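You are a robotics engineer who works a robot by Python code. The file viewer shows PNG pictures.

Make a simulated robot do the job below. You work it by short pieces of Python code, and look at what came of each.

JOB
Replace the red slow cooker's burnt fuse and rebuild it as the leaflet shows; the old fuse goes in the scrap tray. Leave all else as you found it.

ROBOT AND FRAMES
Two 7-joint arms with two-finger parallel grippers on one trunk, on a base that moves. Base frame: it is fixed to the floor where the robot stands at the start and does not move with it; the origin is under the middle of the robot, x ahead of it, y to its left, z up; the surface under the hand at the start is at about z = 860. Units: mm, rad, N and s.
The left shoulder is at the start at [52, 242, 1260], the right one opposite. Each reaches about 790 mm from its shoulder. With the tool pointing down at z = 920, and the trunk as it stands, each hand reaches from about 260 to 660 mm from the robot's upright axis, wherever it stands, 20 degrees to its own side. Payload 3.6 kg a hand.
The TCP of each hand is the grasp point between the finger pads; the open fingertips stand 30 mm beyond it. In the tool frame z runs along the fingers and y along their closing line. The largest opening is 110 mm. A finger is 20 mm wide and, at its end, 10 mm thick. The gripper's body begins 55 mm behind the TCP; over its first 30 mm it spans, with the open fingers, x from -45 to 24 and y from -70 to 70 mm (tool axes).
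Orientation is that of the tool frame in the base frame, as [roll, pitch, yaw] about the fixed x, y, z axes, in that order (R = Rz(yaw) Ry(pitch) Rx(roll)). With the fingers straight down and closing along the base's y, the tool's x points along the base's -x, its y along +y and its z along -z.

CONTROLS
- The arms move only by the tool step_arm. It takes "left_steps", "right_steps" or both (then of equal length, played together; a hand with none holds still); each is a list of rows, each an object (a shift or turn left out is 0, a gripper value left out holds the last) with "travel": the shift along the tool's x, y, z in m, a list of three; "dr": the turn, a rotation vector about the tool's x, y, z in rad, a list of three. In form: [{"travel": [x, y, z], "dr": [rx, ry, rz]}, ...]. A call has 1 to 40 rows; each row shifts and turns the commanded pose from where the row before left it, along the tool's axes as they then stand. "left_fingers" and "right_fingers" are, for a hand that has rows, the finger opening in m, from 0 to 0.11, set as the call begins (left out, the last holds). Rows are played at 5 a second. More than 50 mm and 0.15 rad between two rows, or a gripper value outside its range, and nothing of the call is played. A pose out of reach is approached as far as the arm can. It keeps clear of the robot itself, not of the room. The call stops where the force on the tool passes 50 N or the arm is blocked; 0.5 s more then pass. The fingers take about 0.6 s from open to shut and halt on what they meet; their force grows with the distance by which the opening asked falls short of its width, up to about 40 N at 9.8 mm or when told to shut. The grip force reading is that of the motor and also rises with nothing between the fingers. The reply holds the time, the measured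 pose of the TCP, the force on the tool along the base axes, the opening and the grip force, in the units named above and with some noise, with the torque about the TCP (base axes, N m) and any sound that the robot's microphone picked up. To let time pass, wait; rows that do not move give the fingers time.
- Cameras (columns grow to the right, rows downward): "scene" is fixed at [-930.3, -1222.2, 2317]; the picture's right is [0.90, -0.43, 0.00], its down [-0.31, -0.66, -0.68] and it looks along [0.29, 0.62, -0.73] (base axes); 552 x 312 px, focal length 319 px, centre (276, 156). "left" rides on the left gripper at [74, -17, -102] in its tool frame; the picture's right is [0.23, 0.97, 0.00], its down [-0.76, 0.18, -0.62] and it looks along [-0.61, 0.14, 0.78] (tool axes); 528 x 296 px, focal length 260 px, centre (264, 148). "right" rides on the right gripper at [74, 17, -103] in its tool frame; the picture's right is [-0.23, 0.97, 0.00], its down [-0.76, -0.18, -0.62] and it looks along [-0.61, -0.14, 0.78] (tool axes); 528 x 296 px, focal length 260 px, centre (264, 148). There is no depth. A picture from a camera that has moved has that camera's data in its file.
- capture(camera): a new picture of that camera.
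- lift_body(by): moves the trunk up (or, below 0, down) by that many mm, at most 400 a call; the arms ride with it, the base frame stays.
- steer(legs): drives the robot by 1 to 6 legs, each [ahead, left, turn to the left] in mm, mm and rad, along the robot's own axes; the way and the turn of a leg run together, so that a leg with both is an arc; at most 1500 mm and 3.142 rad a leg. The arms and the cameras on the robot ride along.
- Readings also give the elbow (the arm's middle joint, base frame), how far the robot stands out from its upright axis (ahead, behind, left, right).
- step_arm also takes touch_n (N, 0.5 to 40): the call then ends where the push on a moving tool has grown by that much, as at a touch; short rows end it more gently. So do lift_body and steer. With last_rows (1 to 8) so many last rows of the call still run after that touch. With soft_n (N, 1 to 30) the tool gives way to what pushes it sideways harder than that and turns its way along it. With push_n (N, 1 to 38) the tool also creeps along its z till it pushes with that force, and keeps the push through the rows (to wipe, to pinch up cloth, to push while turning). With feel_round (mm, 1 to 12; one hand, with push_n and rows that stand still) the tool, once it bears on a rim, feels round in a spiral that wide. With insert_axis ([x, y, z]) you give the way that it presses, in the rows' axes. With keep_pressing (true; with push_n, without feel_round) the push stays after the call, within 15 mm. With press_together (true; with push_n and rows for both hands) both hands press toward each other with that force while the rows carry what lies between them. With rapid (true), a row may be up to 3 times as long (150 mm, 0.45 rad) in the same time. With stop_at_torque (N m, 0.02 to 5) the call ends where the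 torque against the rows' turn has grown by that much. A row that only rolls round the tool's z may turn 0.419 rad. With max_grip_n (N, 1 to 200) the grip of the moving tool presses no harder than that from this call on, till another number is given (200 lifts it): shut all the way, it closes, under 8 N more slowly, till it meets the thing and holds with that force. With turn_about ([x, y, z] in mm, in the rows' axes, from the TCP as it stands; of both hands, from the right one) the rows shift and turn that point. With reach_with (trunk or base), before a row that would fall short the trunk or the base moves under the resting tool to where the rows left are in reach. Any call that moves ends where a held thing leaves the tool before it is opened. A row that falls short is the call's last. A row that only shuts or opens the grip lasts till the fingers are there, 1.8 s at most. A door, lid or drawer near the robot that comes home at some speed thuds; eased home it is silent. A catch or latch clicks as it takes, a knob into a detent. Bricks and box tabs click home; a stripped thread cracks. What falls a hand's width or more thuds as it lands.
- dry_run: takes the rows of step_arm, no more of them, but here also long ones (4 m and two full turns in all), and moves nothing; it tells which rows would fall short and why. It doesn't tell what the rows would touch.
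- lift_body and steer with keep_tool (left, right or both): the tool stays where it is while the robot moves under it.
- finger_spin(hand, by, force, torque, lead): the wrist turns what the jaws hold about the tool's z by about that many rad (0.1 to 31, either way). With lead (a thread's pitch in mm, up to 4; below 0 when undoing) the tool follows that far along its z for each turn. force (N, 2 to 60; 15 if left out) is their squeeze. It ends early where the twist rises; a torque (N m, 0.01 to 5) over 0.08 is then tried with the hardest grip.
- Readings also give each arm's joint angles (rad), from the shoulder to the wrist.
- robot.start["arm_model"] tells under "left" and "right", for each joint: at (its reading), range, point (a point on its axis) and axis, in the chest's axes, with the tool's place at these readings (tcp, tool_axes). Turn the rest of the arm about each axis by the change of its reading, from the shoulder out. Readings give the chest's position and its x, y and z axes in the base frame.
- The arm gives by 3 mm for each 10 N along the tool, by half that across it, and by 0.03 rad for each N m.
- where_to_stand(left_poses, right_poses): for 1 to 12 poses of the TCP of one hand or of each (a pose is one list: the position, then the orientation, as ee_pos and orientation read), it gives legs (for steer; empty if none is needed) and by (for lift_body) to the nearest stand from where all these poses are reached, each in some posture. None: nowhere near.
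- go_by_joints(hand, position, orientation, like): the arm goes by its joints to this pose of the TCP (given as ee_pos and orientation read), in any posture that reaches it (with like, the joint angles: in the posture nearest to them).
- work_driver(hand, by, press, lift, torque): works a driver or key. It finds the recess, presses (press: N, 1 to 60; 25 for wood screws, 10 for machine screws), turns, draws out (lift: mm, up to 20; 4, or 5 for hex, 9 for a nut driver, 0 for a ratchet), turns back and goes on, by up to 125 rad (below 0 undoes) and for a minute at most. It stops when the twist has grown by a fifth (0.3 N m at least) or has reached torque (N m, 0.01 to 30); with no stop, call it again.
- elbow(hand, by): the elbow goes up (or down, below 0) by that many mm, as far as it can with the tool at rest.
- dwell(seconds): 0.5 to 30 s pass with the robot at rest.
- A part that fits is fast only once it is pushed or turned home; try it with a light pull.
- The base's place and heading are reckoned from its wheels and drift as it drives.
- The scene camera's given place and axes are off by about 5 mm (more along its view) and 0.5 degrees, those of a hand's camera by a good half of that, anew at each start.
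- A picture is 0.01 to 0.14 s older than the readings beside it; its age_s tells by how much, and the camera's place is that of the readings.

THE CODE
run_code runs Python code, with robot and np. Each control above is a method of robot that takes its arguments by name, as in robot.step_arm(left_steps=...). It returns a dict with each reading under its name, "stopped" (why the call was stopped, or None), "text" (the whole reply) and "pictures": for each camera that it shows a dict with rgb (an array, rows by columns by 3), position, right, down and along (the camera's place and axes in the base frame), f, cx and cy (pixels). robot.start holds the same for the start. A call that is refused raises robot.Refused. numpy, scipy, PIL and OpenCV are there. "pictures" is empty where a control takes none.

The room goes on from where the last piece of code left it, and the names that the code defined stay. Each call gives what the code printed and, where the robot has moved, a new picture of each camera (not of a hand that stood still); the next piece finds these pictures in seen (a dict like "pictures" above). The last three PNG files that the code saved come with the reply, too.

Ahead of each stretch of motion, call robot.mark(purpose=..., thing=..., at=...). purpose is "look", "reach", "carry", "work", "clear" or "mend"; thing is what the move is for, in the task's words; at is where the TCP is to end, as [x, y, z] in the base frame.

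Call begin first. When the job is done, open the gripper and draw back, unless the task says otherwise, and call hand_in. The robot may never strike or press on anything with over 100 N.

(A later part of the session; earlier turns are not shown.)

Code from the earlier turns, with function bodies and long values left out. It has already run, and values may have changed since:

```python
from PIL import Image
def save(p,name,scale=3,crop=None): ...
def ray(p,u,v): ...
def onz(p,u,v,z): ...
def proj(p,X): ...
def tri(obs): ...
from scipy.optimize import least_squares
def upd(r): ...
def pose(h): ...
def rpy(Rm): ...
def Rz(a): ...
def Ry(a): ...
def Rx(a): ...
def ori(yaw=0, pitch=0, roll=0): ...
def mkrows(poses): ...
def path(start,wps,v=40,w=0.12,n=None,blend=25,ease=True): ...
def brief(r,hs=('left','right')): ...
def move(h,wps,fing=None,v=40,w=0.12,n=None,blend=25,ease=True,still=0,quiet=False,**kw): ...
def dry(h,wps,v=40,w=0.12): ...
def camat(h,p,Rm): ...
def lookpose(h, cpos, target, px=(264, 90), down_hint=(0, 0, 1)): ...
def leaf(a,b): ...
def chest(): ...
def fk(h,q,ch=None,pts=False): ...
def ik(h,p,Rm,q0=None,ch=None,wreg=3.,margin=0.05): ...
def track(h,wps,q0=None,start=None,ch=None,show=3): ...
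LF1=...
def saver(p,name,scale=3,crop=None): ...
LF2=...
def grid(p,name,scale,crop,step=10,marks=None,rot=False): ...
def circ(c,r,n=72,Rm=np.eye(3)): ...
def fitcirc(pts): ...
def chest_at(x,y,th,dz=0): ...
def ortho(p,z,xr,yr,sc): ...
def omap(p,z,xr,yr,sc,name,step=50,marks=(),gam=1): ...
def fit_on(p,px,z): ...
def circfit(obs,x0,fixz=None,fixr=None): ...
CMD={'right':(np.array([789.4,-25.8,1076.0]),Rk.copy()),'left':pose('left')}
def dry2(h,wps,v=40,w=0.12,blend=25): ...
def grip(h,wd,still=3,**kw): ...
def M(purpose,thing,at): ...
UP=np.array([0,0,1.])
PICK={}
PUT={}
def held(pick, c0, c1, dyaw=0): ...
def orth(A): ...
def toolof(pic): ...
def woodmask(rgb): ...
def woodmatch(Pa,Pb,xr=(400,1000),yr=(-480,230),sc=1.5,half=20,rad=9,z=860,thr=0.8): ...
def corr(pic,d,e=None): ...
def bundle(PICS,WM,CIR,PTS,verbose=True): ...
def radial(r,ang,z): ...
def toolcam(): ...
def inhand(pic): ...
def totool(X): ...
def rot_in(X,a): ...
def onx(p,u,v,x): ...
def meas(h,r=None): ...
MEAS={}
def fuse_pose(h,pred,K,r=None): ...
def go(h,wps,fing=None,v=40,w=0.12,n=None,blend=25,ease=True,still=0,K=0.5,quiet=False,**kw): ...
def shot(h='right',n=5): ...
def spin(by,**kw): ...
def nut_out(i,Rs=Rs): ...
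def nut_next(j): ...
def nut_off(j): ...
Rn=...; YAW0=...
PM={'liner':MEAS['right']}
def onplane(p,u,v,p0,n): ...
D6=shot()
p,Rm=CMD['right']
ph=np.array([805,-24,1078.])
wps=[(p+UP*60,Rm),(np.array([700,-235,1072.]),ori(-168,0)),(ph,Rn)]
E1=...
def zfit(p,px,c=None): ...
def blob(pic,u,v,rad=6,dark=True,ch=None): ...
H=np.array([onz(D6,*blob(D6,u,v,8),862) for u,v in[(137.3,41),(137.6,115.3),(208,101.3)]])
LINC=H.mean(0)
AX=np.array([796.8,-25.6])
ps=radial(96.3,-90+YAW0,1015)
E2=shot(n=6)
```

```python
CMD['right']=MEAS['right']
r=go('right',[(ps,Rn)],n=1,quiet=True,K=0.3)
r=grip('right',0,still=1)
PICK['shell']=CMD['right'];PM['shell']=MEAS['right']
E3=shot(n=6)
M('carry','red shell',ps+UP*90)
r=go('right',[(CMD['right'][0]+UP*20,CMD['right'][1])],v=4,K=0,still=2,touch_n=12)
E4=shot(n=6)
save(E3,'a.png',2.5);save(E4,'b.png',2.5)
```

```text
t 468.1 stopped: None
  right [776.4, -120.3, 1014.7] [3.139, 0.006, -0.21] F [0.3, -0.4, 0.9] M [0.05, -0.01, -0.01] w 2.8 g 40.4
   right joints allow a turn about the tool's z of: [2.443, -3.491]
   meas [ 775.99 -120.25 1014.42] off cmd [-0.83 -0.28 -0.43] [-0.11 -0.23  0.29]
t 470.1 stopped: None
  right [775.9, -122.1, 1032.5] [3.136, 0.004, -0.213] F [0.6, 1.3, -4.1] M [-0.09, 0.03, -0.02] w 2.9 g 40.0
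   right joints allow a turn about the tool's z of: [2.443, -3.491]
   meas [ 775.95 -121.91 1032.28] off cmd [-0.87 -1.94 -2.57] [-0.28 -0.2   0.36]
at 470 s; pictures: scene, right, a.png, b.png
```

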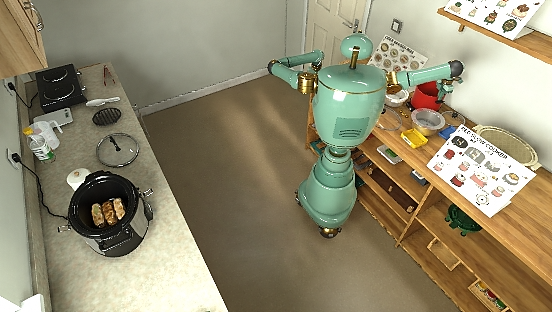

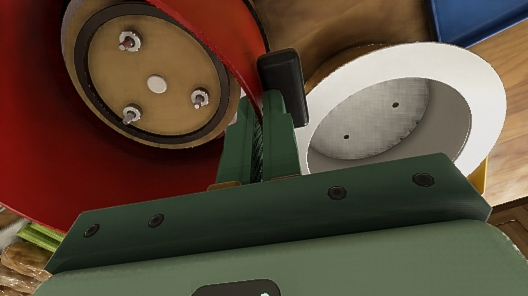

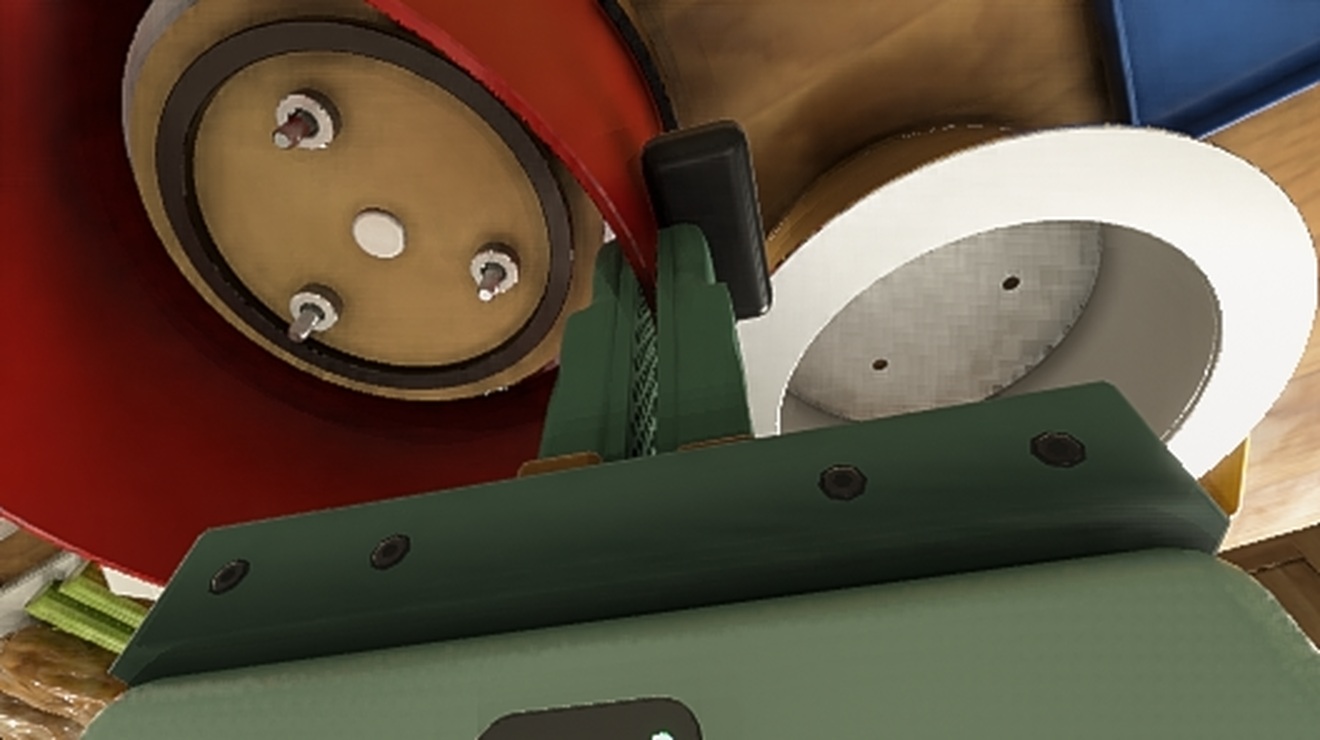

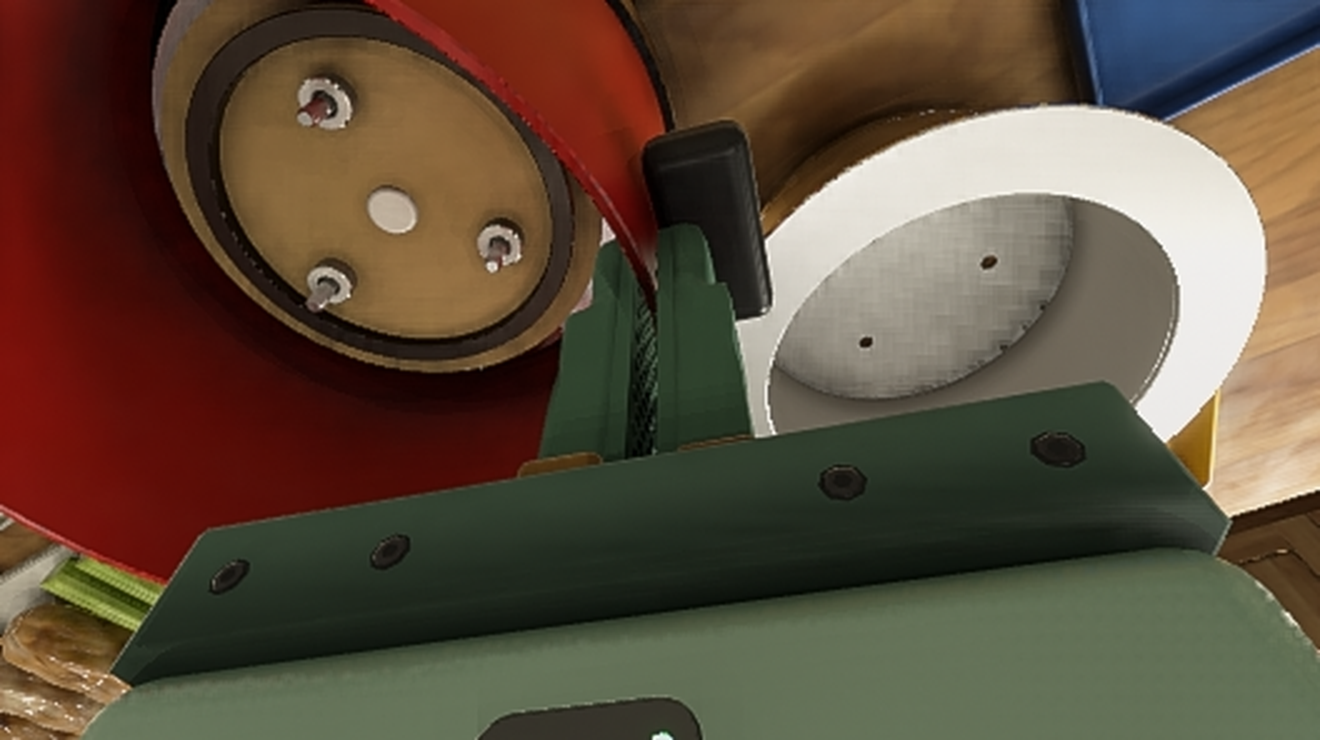

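```python
for nm,pic,px in(('E2',E2,[(118,57),(121.5,135),(197,119)]),('E3',E3,[(113,56.3),(118.5,135),(194.3,118.2)]),('E4',E4,[(122,45.5),(124.5,122),(197.3,107)])):
    print(nm,np.array([onz(pic,u,v,942) for u,v in px]).ravel())
print('knob',onz(E2,155.2,94.5,924),onz(E3,151.7,93.7,924),onz(E4,157,84,924))
print('liner holes',[onz(E4,*blob(E4,u,v,6),862) for u,v in[(346.5,137),(395.7,105)]])
print('stud tri',[tri([(E1,*a),(E2,*b)]) for a,b in zip([(258.3,13.3),(240,85.8),(307.8,69.8)],[(118,57),(121.5,135),(197,119)])])
a=E4['rgb'].astype(float)/255;Image.fromarray((255*a**0.5).astype(np.uint8)).resize((1584,888),Image.BICUBIC).save('a.png')
```

```text
E2 [835.88 -33.7  942.   783.82  12.45 942.   770.33 -55.41 942.  ]
E3 [834.58 -33.9  942.   782.56  12.25 942.   768.8  -55.5  942.  ]
E4 [836.54 -36.15 942.   784.95  10.93 942.   769.49 -56.65 942.  ]
knob [797.46 -27.3  924.  ] [796.2  -27.48 924.  ] [797.18 -28.8  924.  ]
liner holes [array([ 615.25, -168.78,  862.  ]), array([ 636.73, -234.58,  862.  ])]
stud tri [(array([835.61, -33.15, 941.25]), [array([-0.1, -0.3]), array([0.2, 0.3])]), (array([783.78,  12.78, 941.6 ]), [array([0. , 0.1]), array([-0.1, -0.1])]), (array([769.73, -54.64, 940.55]), [array([0., 0.]), array([-0., -0.])])]
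at 470 s; pictures: a.png
```

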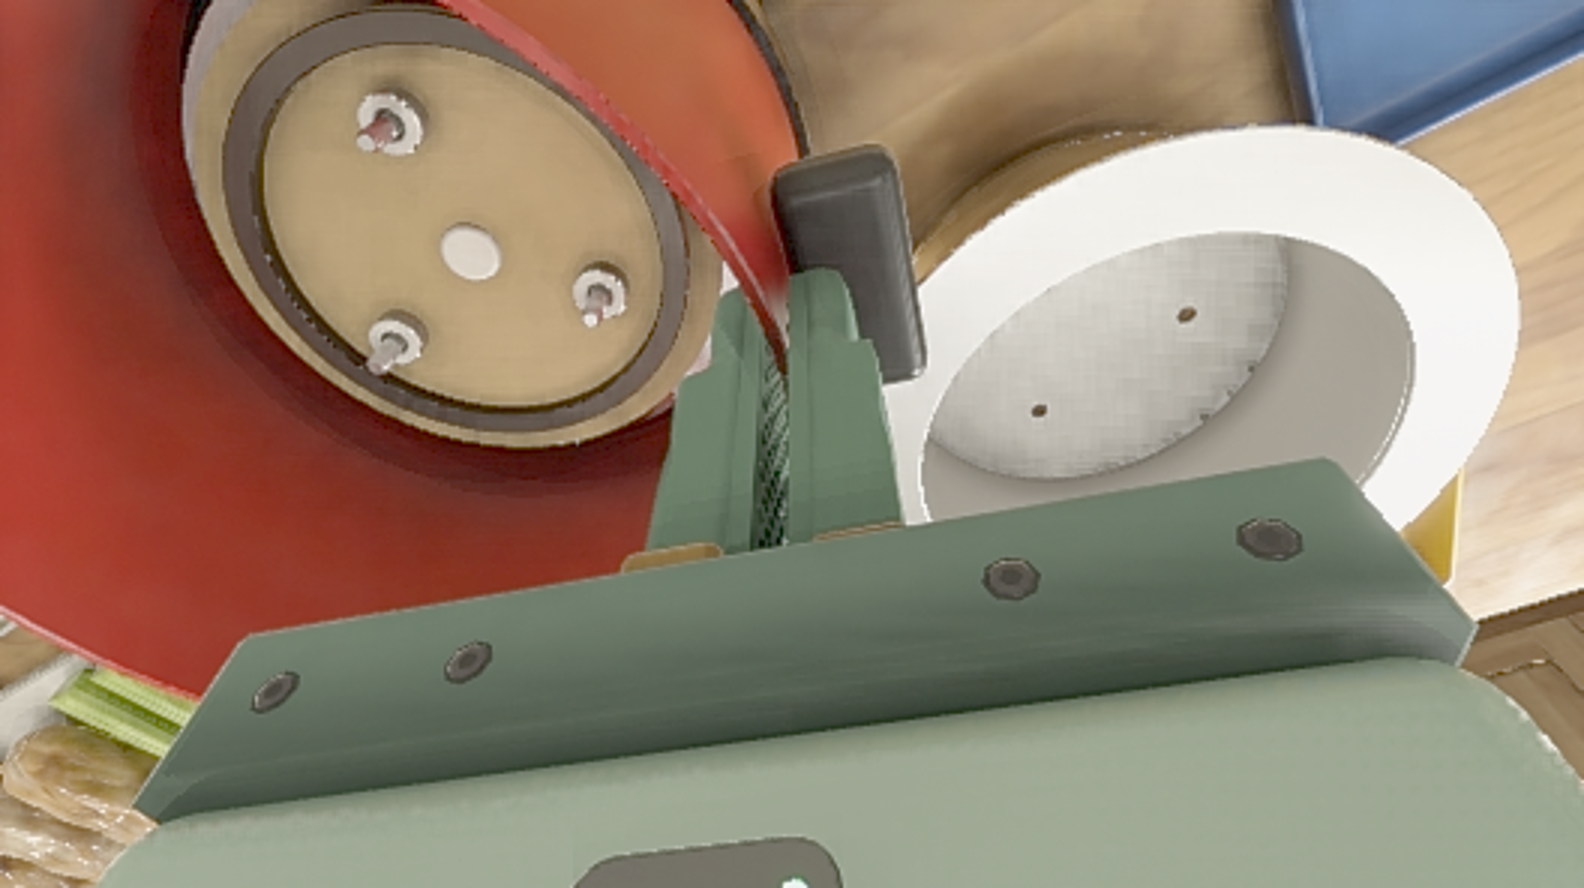

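```python
p,Rm=CMD['right']
r=go('right',[(p+[0.3,1.3,8],Rm@Rx(0.3)),(p+[0.3,1.3,30],Rm@Rx(0.3))],v=5,K=0,blend=0,touch_n=6)
if not r['bad']:
    r=go('right',[(p+[0.3,1.3,88],Rm@Rx(0.3))],v=20,K=0,still=2)
    E5=shot(n=6);a=E5['rgb'].astype(float)/255;Image.fromarray((255*a**0.6).astype(np.uint8)).resize((1584,888),Image.BICUBIC).save('a.png')
```

```text
t 472.1 stopped: None
  right [775.4, -120.6, 1064.8] [-3.141, 0.0, -0.211] F [0.0, 0.5, -3.9] M [-0.4, 0.03, 0.05] w 2.9 g 40.0
   right joints allow a turn about the tool's z of: [3.491, -3.491]
   meas [ 775.82 -120.88 1064.84] off cmd [-1.3  -2.21 -0.02] [-0.14  0.09  0.25]
t 473.8 stopped: None
  right [774.6, -121.4, 1121.1] [-3.141, 0.0, -0.209] F [-0.3, 0.5, -3.9] M [-0.37, 0.1, -0.01] w 2.9 g 39.7
   right joints allow a turn about the tool's z of: [2.618, -3.316]
   meas [ 775.37 -121.   1120.85] off cmd [-1.75 -2.32 -2.  ] [-0.19  0.03  0.15]
at 474 s; pictures: scene, right, a.png
```

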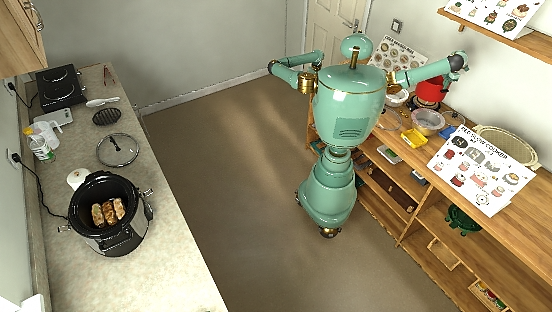

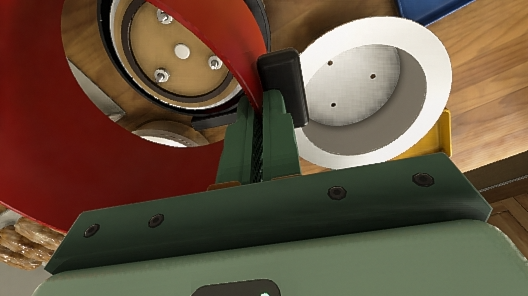

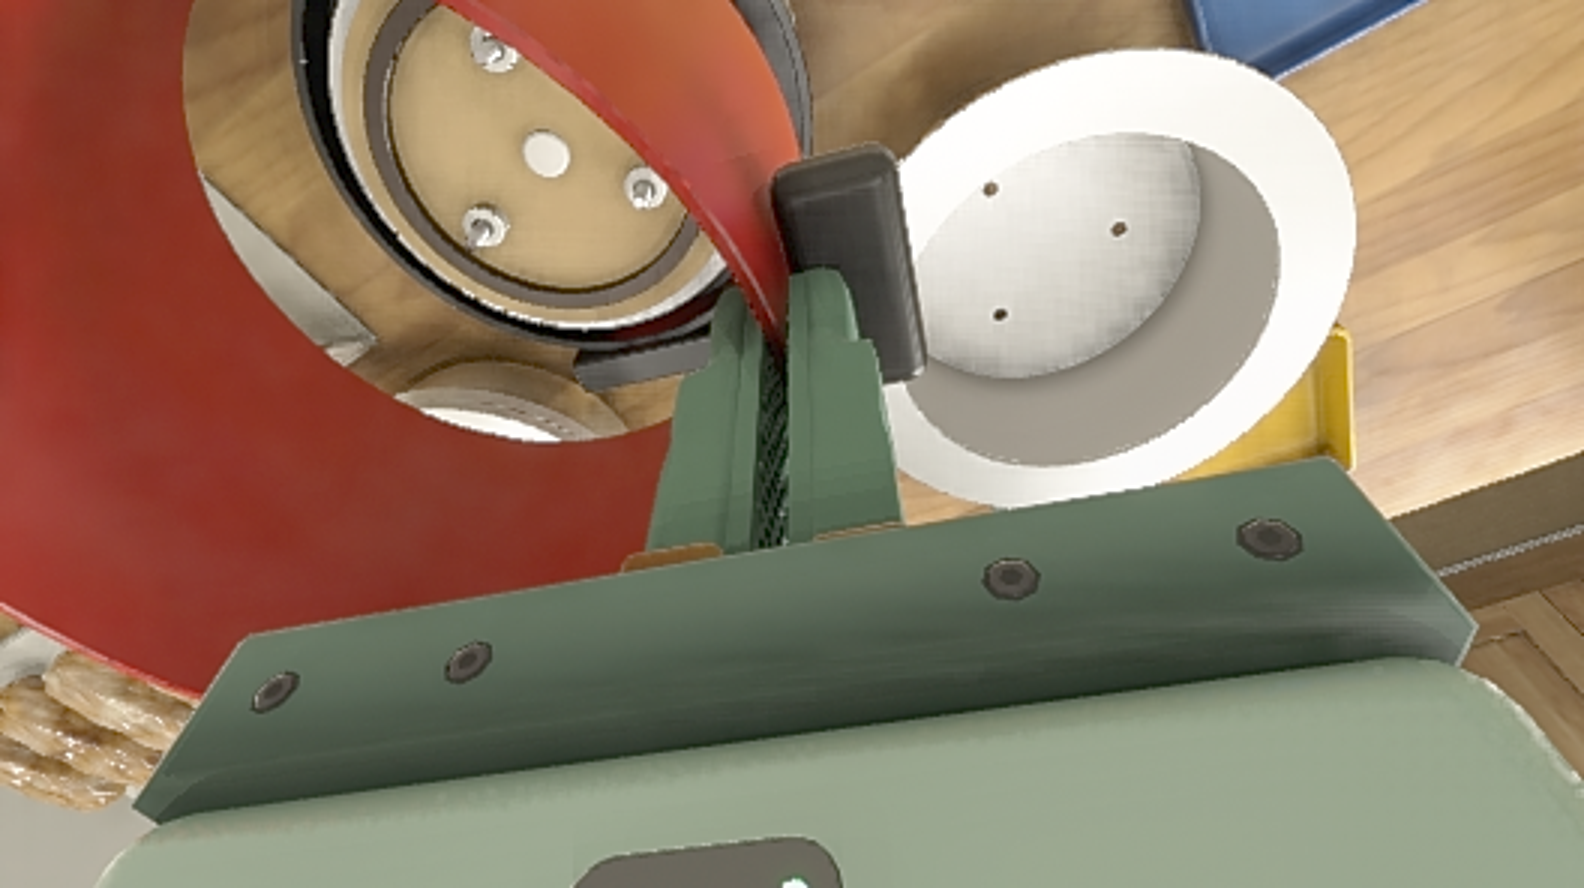

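```python
foot=[(62,0),(61,25),(64.5,50),(76,80),(100,110),(130,132.5),(160,144),(185,147.5),(210,145),(224,140)]
c,r_,e=circfit([(E5,foot)],[797,-26,975,95.5],fixr=95.5);print('foot',c,e)
for z in(965,970,975,980,985): print(z,fit_on(E5,foot,z)[:2])
H=np.array([onz(E5,*blob(E5,u,v,5),862) for u,v in[(330.3,63),(333.5,105),(373,76.3)]]);LINC=H.mean(0);print(H,LINC)
fo=[(301,52),(330,29),(385,16),(430,28),(452,73),(446,108),(410,152),(345,169),(300,156)]
print(zfit(E5,fo,LINC[:2]))
SHC=c;SHP=MEAS['right']
```

```text
foot [796.31 -30.29 984.27] 0.48
965 (array([792.4 , -20.43]), np.float64(102.9973474208182))
970 (array([793.42, -22.98]), np.float64(101.04695281534349))
975 (array([794.43, -25.53]), np.float64(99.09655820986663))
980 (array([795.44, -28.08]), np.float64(97.14616360438218))
985 (array([796.45, -30.63]), np.float64(95.19576899890806))
[[ 682.5  -182.54  862.  ]
 [ 614.91 -168.11  862.  ]
 [ 636.34 -234.11  862.  ]] [ 644.58 -194.92  862.  ]
(array([940.31, 106.92,  -0.96]), np.float64(2.047701908058925))
at 474 s; pictures: none, as the robot has not moved
```

```python
SHC=np.array([795.9,-29.0,982.])
def tilt_about(pz,c,a):  # roll the tool by a about its x, keeping the point c in place
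    p,Rm=pz;Q=Rm@Rx(a)@Rm.T;return np.array(c)+Q@(p-np.array(c)),Q@Rm
CMD['right']=MEAS['right']
t1=np.r_[LINC[:2],982];t2=np.r_[LINC[:2],952]
w2=tilt_about(held(SHP,SHC,t1,30),t1,1.0);w3=(w2[0]-UP*30,w2[1])
if dry2('right',[w2,w3,(w3[0]-UP*20,w3[1])],v=25):
    M('carry','red shell',w3[0]-UP*13)
    r=go('right',[w2,w3],v=25,w=0.09,blend=10,K=0.7)
    E6=shot(n=6)
    grid(E6,'a.png',4,(0,0,340,230),20,marks=[circ(np.r_[LINC[:2],939],106),circ(np.r_[LINC[:2],939],77.5)])
```

```text
t 476.4 stopped: None
  right [675.4, -287.5, 1091.3] [-3.121, -0.003, 0.315] F [0.3, 0.4, -4.3] M [-0.36, -0.12, -0.02] w 2.9 g 40.2
   right joints allow a turn about the tool's z of: [5.236, -2.618]
   meas [ 675.29 -287.28 1090.97] off cmd [ 1.74 -0.14  1.79] [0.16 0.29 0.05]
at 476 s; pictures: scene, right, a.png
```

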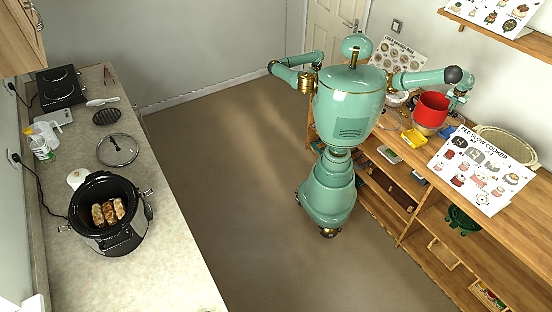

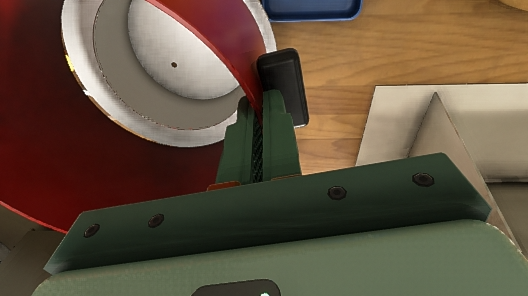

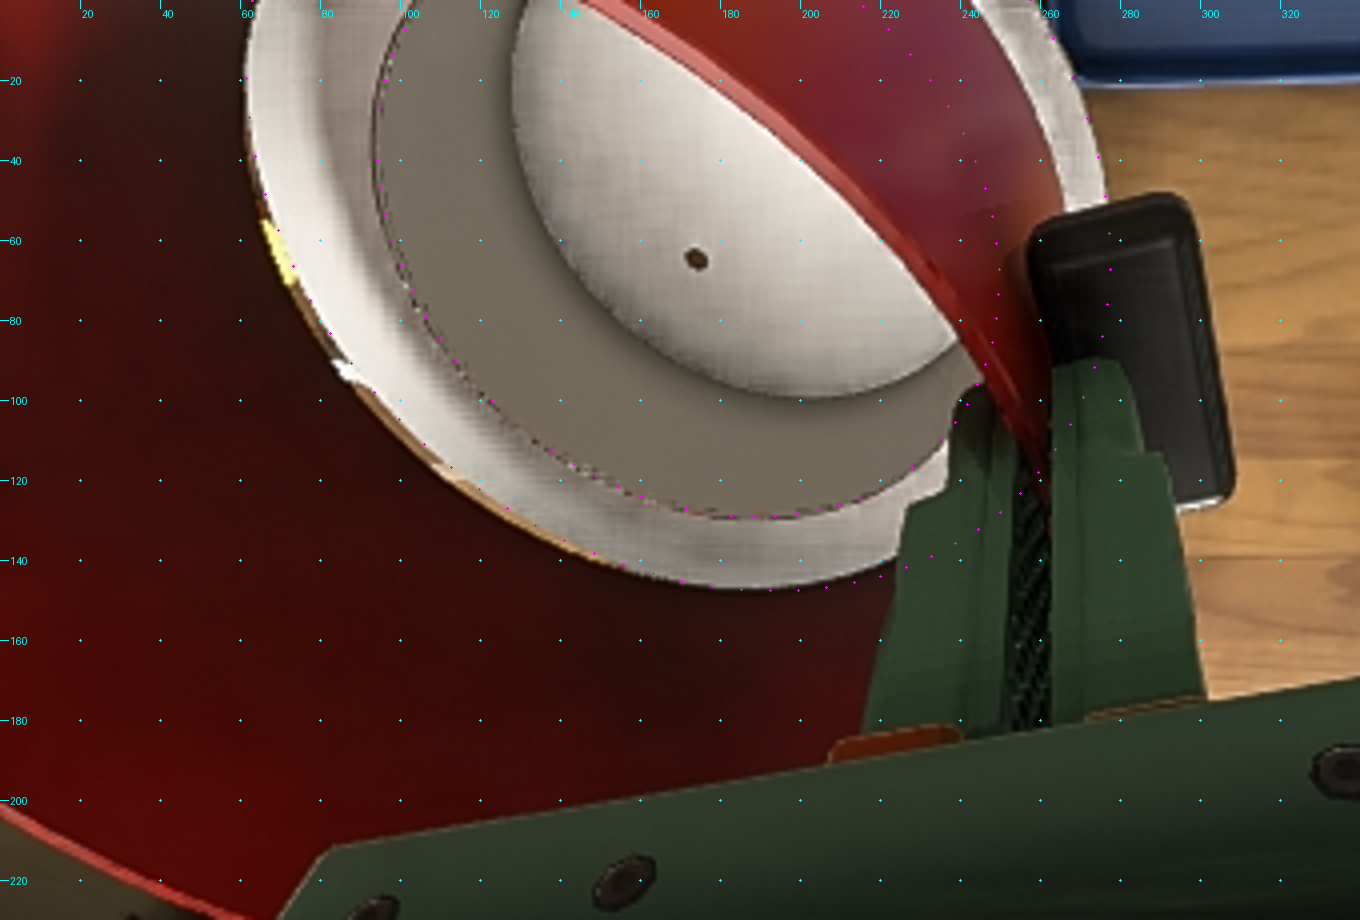

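```python
r=go('right',[(w3[0]-UP*24,w3[1])],v=2.5,ease=False,touch_n=4)
p,Rm=CMD['right']
if r['bad']: r=go('right',[(p-UP*1.3,Rm)],n=1,still=2,K=0)
E7=shot(n=4);save(E7,'a.png',2.5)
```

```text
t 478.2 stopped: stopped in row 7 (right hand): the force on the tool changed by as much as was asked; the commanded pose now lies on the row's line, as far along as the tool got
  right [674.8, -287.0, 1080.2] [-3.125, 0.005, 0.319] F [-0.1, 0.2, -4.2] M [-0.39, -0.13, -0.02] w 2.9 g 40.3
   right joints allow a turn about the tool's z of: [5.061, -2.618] | stopped in row 7 (right hand): the force on the tool changed by as much as was asked; the commanded pose now lies on the row's line, as far along as the tool got
   meas [ 674.73 -287.36 1080.6 ] off cmd [ 1.18 -0.22 15.41] [-0.11 -0.15 -0.22]
t 478.9 stopped: None
  right [674.0, -285.4, 1082.8] [-3.125, 0.006, 0.319] F [-0.5, -0.6, 0.4] M [-0.4, -0.11, 0.01] w 2.9 g 39.5
   right joints allow a turn about the tool's z of: [5.061, -2.618]
   meas [ 674.11 -285.66 1081.79] off cmd [-0.62  1.7   2.49] [ 0.04 -0.09 -0.06]
at 479 s; pictures: scene, right, a.png
```

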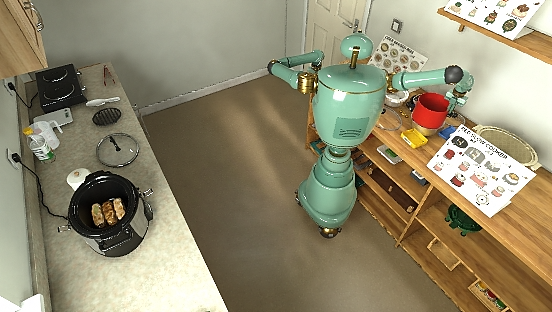

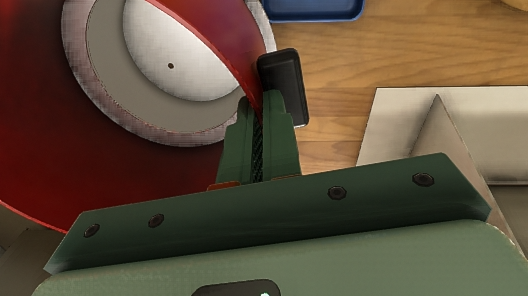

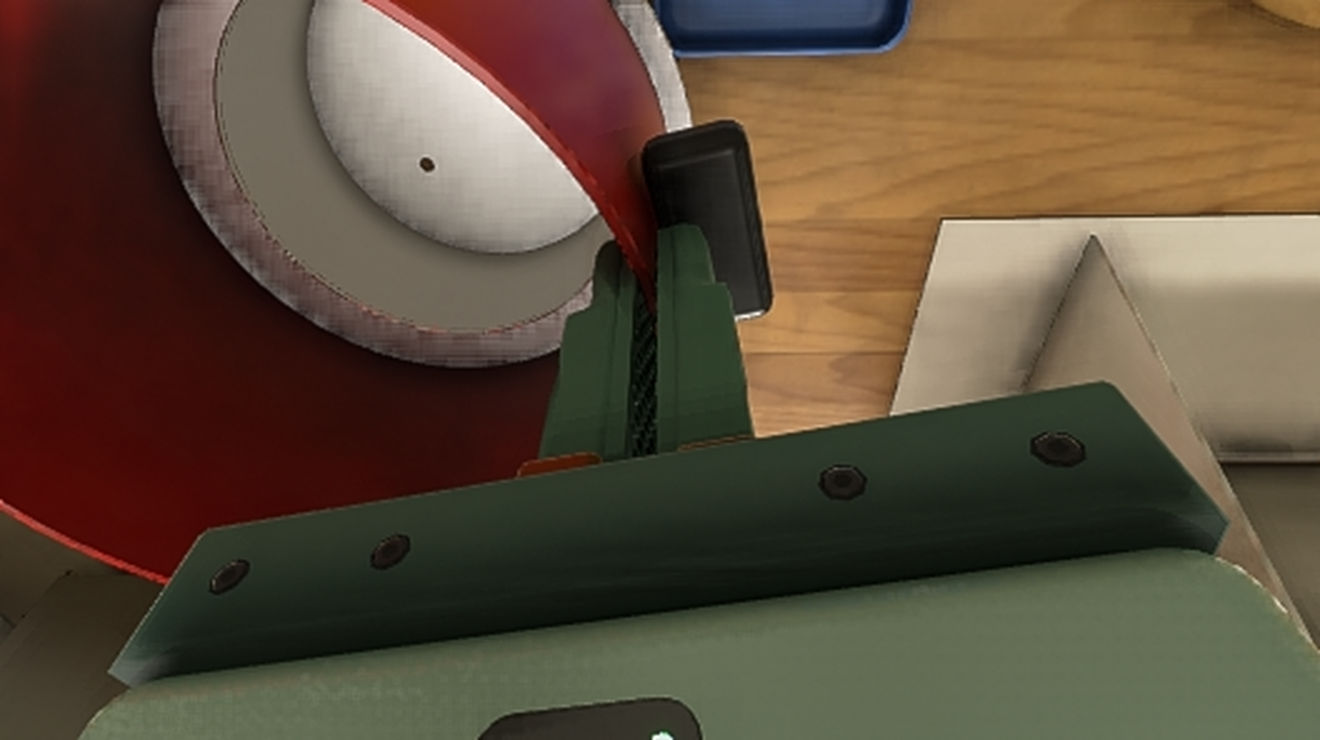

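```python
p,Rm=CMD['right']
r=go('right',[(p,Rm@Rx(-0.7))],n=1,still=1,K=0)
PUT['shell']=MEAS['right']
M('clear','red shell',p+UP*45)
r=grip('right',24,still=2,quiet=True)
E8=shot(n=4)
grid(E2,'a.png',8,(50,0,240,170),10)
```

```text
t 479.5 stopped: None
  right [673.7, -285.1, 1082.9] [-3.131, 0.003, 0.32] F [-0.1, -0.1, 1.0] M [-0.34, 0.0, 0.02] w 2.9 g 40.5
   right joints allow a turn about the tool's z of: [5.061, -2.618]
   meas [ 674.07 -285.7  1082.13] off cmd [-0.66  1.67  2.83] [ 0.42  0.04 -0.06]
at 481 s; pictures: scene, right, a.png
```

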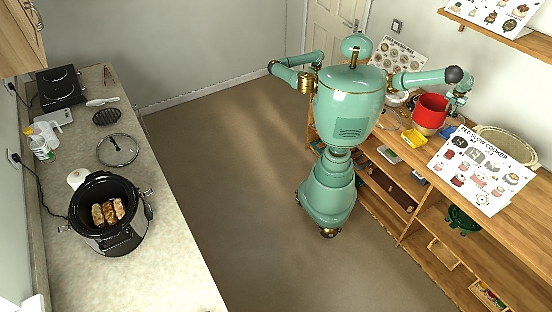

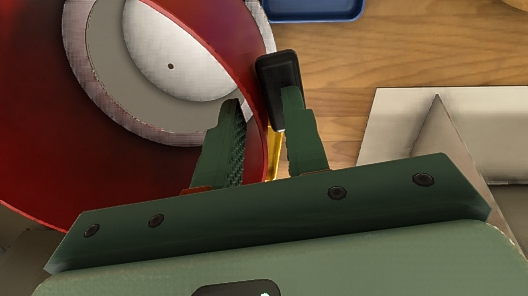

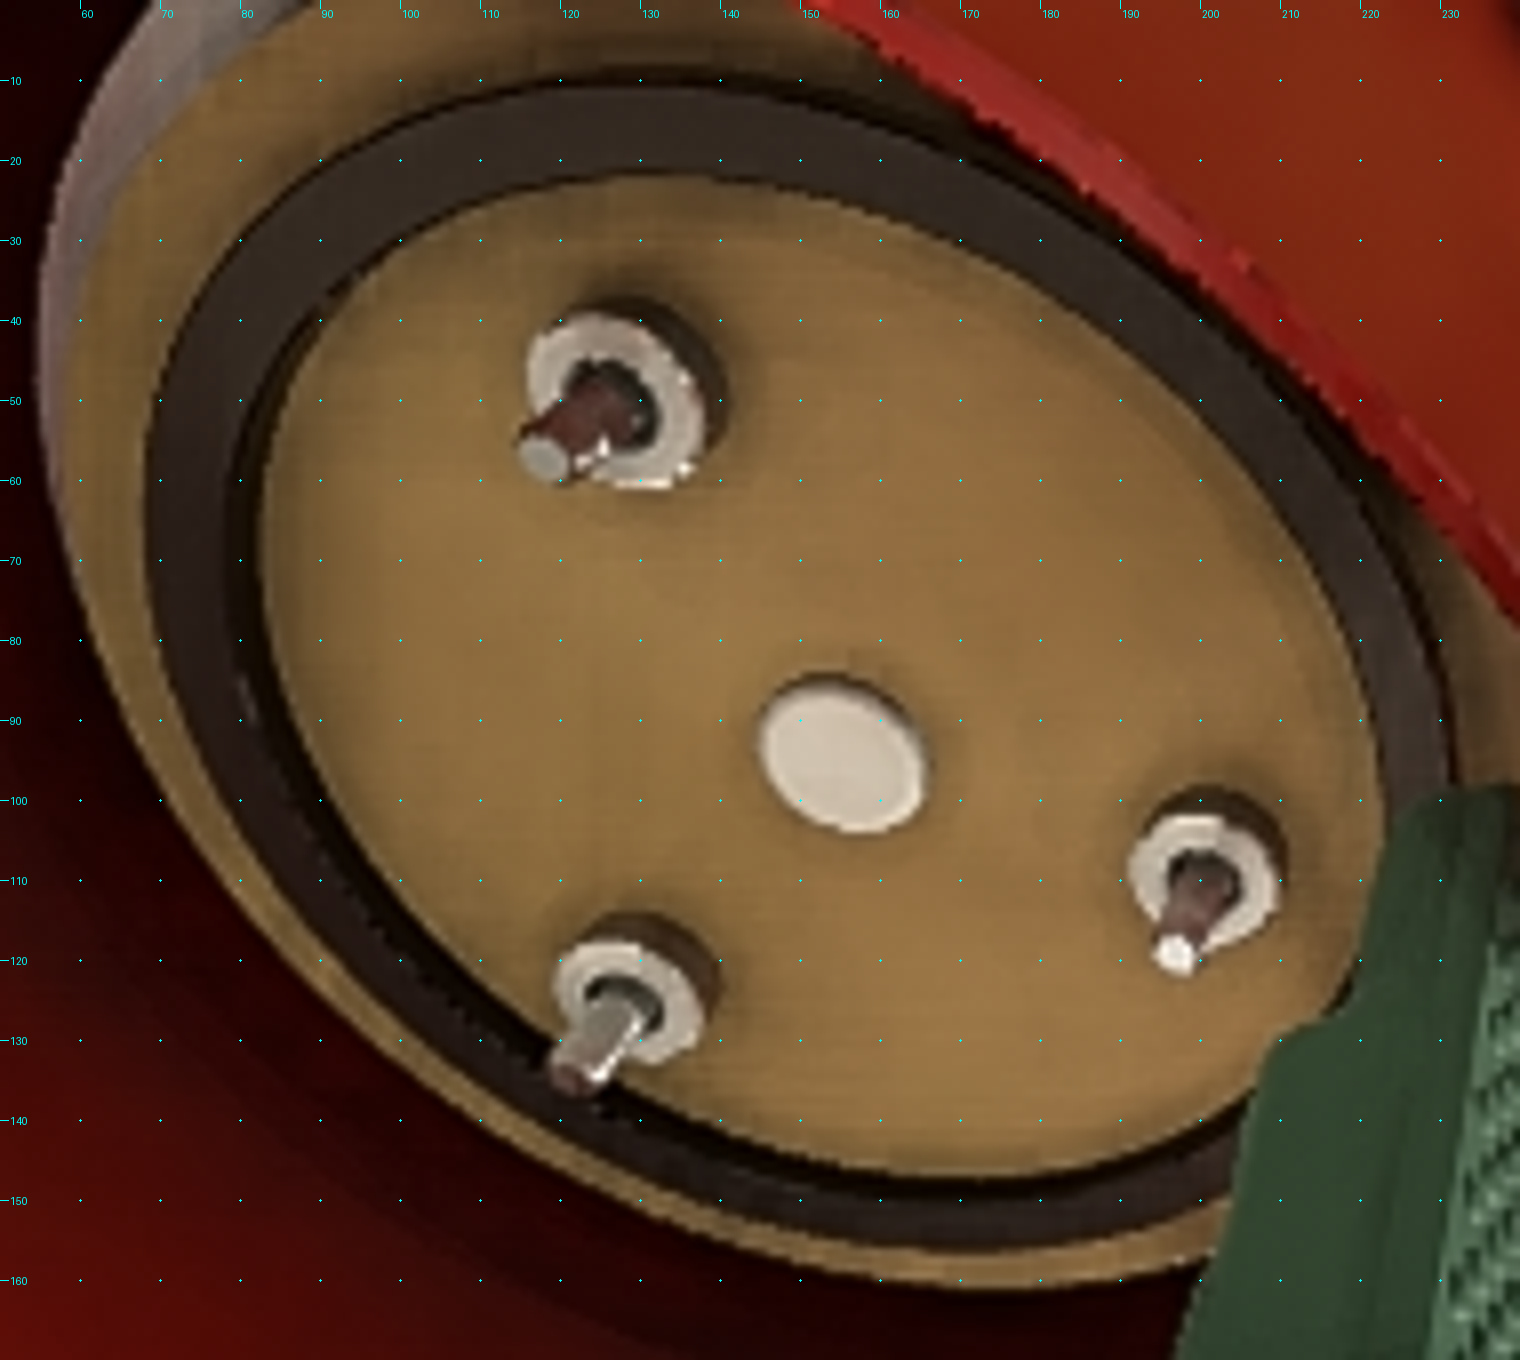

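```python
AX=np.array([796.6,-26.0])
A1ang=YAW0+120
Rh=ori(A1ang-270,0)
ph=radial(49.2,A1ang,985)
p,Rm=CMD['right']
wps=[(p+UP*50,Rm),(np.array([775,-80,1132.]),Rh),(np.r_[ph[:2],1060],Rh),(ph,Rh)]
if dry2('right',wps):
    M('reach','heater plate',ph-UP*33)
    r=go('right',wps[:1],v=25,quiet=True) if False else None
    ps_=path(CMD['right'],wps,35,0.12,None,14);print(np.array([q[0] for q in ps_])[:6])
    r=go('right',wps,v=35,blend=14)
    F1=shot(n=8)
    grid(F1,'a.png',5,(170,0,470,200),10,marks=[circ(np.r_[AX,926.5],66.5),circ(np.r_[AX,922],75.5)]+[radial(40,YAW0+a,928) for a in(0,120,240)])
```

```text
[[ 674.73 -287.36 1079.3 ]
 [ 674.73 -287.36 1092.37]
 [ 674.83 -287.15 1118.5 ]
 [ 686.58 -262.86 1129.62]
 [ 700.8  -233.44 1130.  ]
 [ 715.03 -204.02 1130.38]]
t 484.2 stopped: None
  right [783.8, 24.3, 986.8] [-3.134, 0.001, 0.32] F [0.1, -0.3, 0.0] M [0.01, -0.02, 0.03] w 24.2 g 0.0
   right joints allow a turn about the tool's z of: [2.618, -3.316]
   meas [783.34  24.04 986.61] off cmd [2.18 3.33 1.61] [ 0.45 -0.06  0.04]
at 484 s; pictures: scene, right, a.png
```

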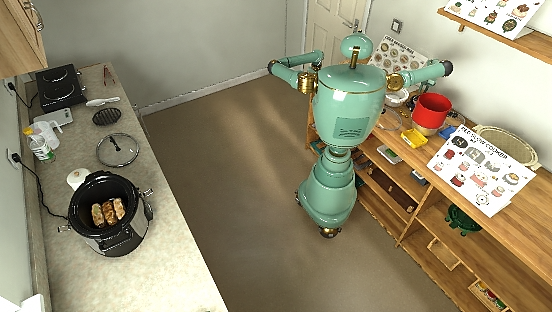

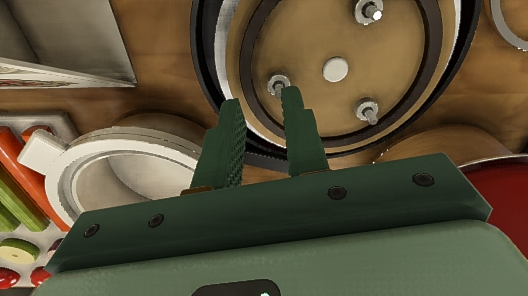

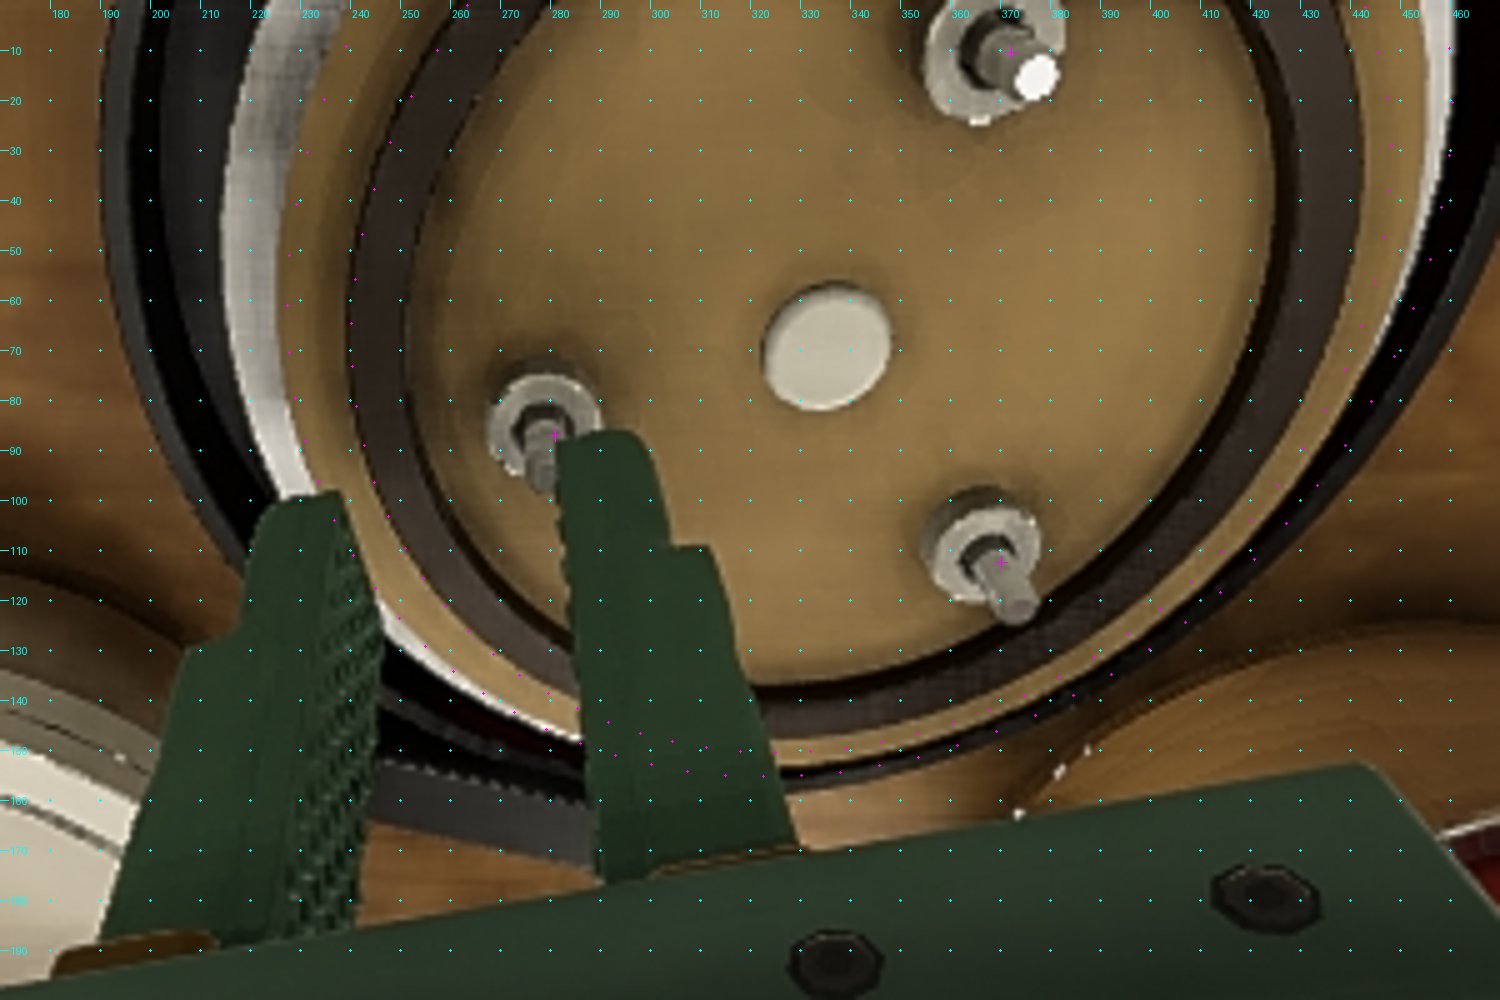

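```python
bp=[(368.7,10.5),(279,85),(366.5,111)]
for z in(924,926,928):
    N=np.array([onz(F1,u,v,z) for u,v in bp]);c=N.mean(0);print(z,c,np.linalg.norm(N-c,axis=1),np.degrees(np.arctan2(*(N-c)[:,[1,0]].T)))
N=np.array([onz(F1,u,v,941.2) for u,v in [(377,15.3),(373.2,121.5)]]);print('studs',N,np.linalg.norm(N[0]-N[1]))
print([tri([(E1,*a),(E2,*b)]) for a,b in zip([(258.7,10),(241,80.3),(306.2,64.7)],[(127,50),(128.5,125.3),(200.3,110.3)])])
ro=[(263,0),(248,25),(240.5,52),(239.5,70),(243,95),(254,117),(270,132),(284,140),(325,147.5),(350,145),(380,134),(410,111),(432,78),(442,45),(442,20),(439,0)]
pl_=[(238,2),(229,28),(225,55),(227,80),(233,99),(248,123),(266,138),(286,147),(326,153),(360,148),(395,131),(425,104),(447,65),(455,30),(454,0)]
for z in(922,924,926): print(z,'ring',fit_on(F1,ro,z)[:2],'plate',fit_on(F1,pl_,z-4)[:2])
print('knob',onz(F1,335.5,69.8,923))
cr=[(45,186),(50,167),(62,155),(80,143),(110,137),(145,139),(175,148),(200,160)]
grid(F1,'a.png',6,(0,100,230,240),10)
```

```text
924 [795.8  -25.03 924.  ] [40.12 40.11 40.11] [ -12.28  107.73 -132.28]
926 [796.57 -24.4  926.  ] [39.65 39.64 39.64] [ -12.28  107.73 -132.28]
928 [797.34 -23.76 928.  ] [39.18 39.17 39.17] [ -12.28  107.73 -132.28]
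studs [[835.82 -32.41 941.2 ]
 [770.44 -53.62 941.2 ]] 68.7376432367291
[(array([835.49, -33.22, 926.32]), [array([-0.1, -0.5]), array([0.3, 0.6])]), (array([783.51,  13.06, 926.57]), [array([-0.1, -0.3]), array([0.2, 0.3])]), (array([769.78, -54.81, 926.93]), [array([-0.1, -0.2]), array([0.1, 0.2])])]
922 ring (array([795.47, -25.36]), np.float64(67.09445412968957)) plate (array([796.02, -25.  ]), np.float64(76.678180627233))
924 ring (array([796.24, -24.73]), np.float64(66.31737455270255)) plate (array([796.76, -24.39]), np.float64(75.81020900602128))
926 ring (array([797.  , -24.09]), np.float64(65.54029497571653)) plate (array([797.5 , -23.77]), np.float64(74.9422373847999))
knob [797.58 -23.72 923.  ]
at 484 s; pictures: a.png
```

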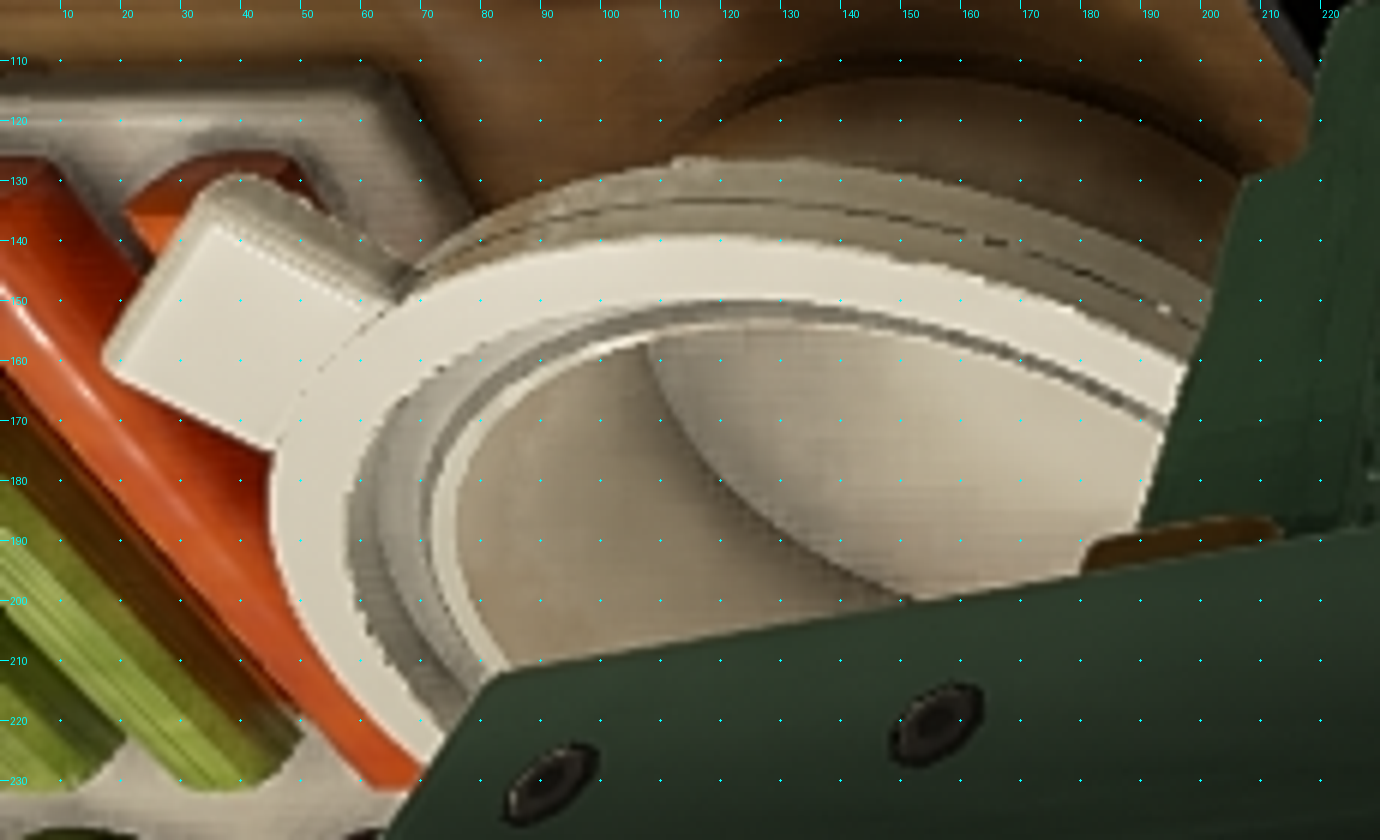

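```python
lipc=[(57.5,185),(62,169),(80,156),(105,150.3),(125,149.7),(160,155),(190,168),(60,203),(73,221)]
for z in(932,935): print('crock lip',z,fit_on(F1,lipc,z)[:2],fit_on(F1,[(45,186),(47,176),(67,150),(90,141.5),(118,139),(150,142.5),(180,152),(197,160),(50,205),(62,219)],z)[:2])
AX=np.array([796.4,-24.9]);YAW0=-12.0;A1ang=YAW0+120;Rh=ori(A1ang-270,0)
ph=radial(49.0,A1ang,957)
CMD['right']=MEAS['right']
r=go('right',[(ph+UP*20,Rh),(ph,Rh)],fing=43,v=7,blend=3,K=0.6)
r=go('right',[(ph-UP*12,Rh)],v=1.5,ease=False,touch_n=2)
F2=shot(n=8)
grid(F2,'a.png',5,(170,0,470,200),10,marks=[circ(np.r_[AX,924],66),circ(np.r_[AX,919.5],75.8)]+[radial(40,YAW0+a,925.5) for a in(0,120,240)])
```

```text
crock lip 932 (array([638.68, 128.1 ]), np.float64(82.11998240176102)) (array([637.37, 126.15]), np.float64(93.73282636228672))
crock lip 935 (array([642.79, 126.28]), np.float64(80.60563228380225)) (array([641.51, 124.37]), np.float64(92.0043272502883))
t 485.6 stopped: None
  right [781.8, 20.7, 956.8] [3.138, -0.001, 0.314] F [-0.6, 0.4, 0.6] M [0.02, 0.01, -0.03] w 43.2 g 0.1
   right joints allow a turn about the tool's z of: [2.618, -3.316]
   meas [781.17  20.07 957.39] off cmd [-0.08 -1.63  0.39] [-0.17  0.02  0.04]
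t 487.5 stopped: stopped in row 7 (right hand): the force on the tool changed by as much as was asked; the commanded pose now lies on the row's line, as far along as the tool got
  right [780.3, 20.3, 949.0] [3.14, -0.001, 0.314] F [0.2, -1.3, 1.4] M [0.05, 0.03, -0.02] w 43.0 g 0.1
   right joints allow a turn about the tool's z of: [2.618, -3.316] | stopped in row 7 (right hand): the force on the tool changed by as much as was asked; the commanded pose now lies on the row's line, as far along as the tool got
   meas [779.66  20.83 949.76] off cmd [-1.6  -0.87  4.76] [-0.11  0.04  0.02]
at 487 s; pictures: scene, right, a.png
```

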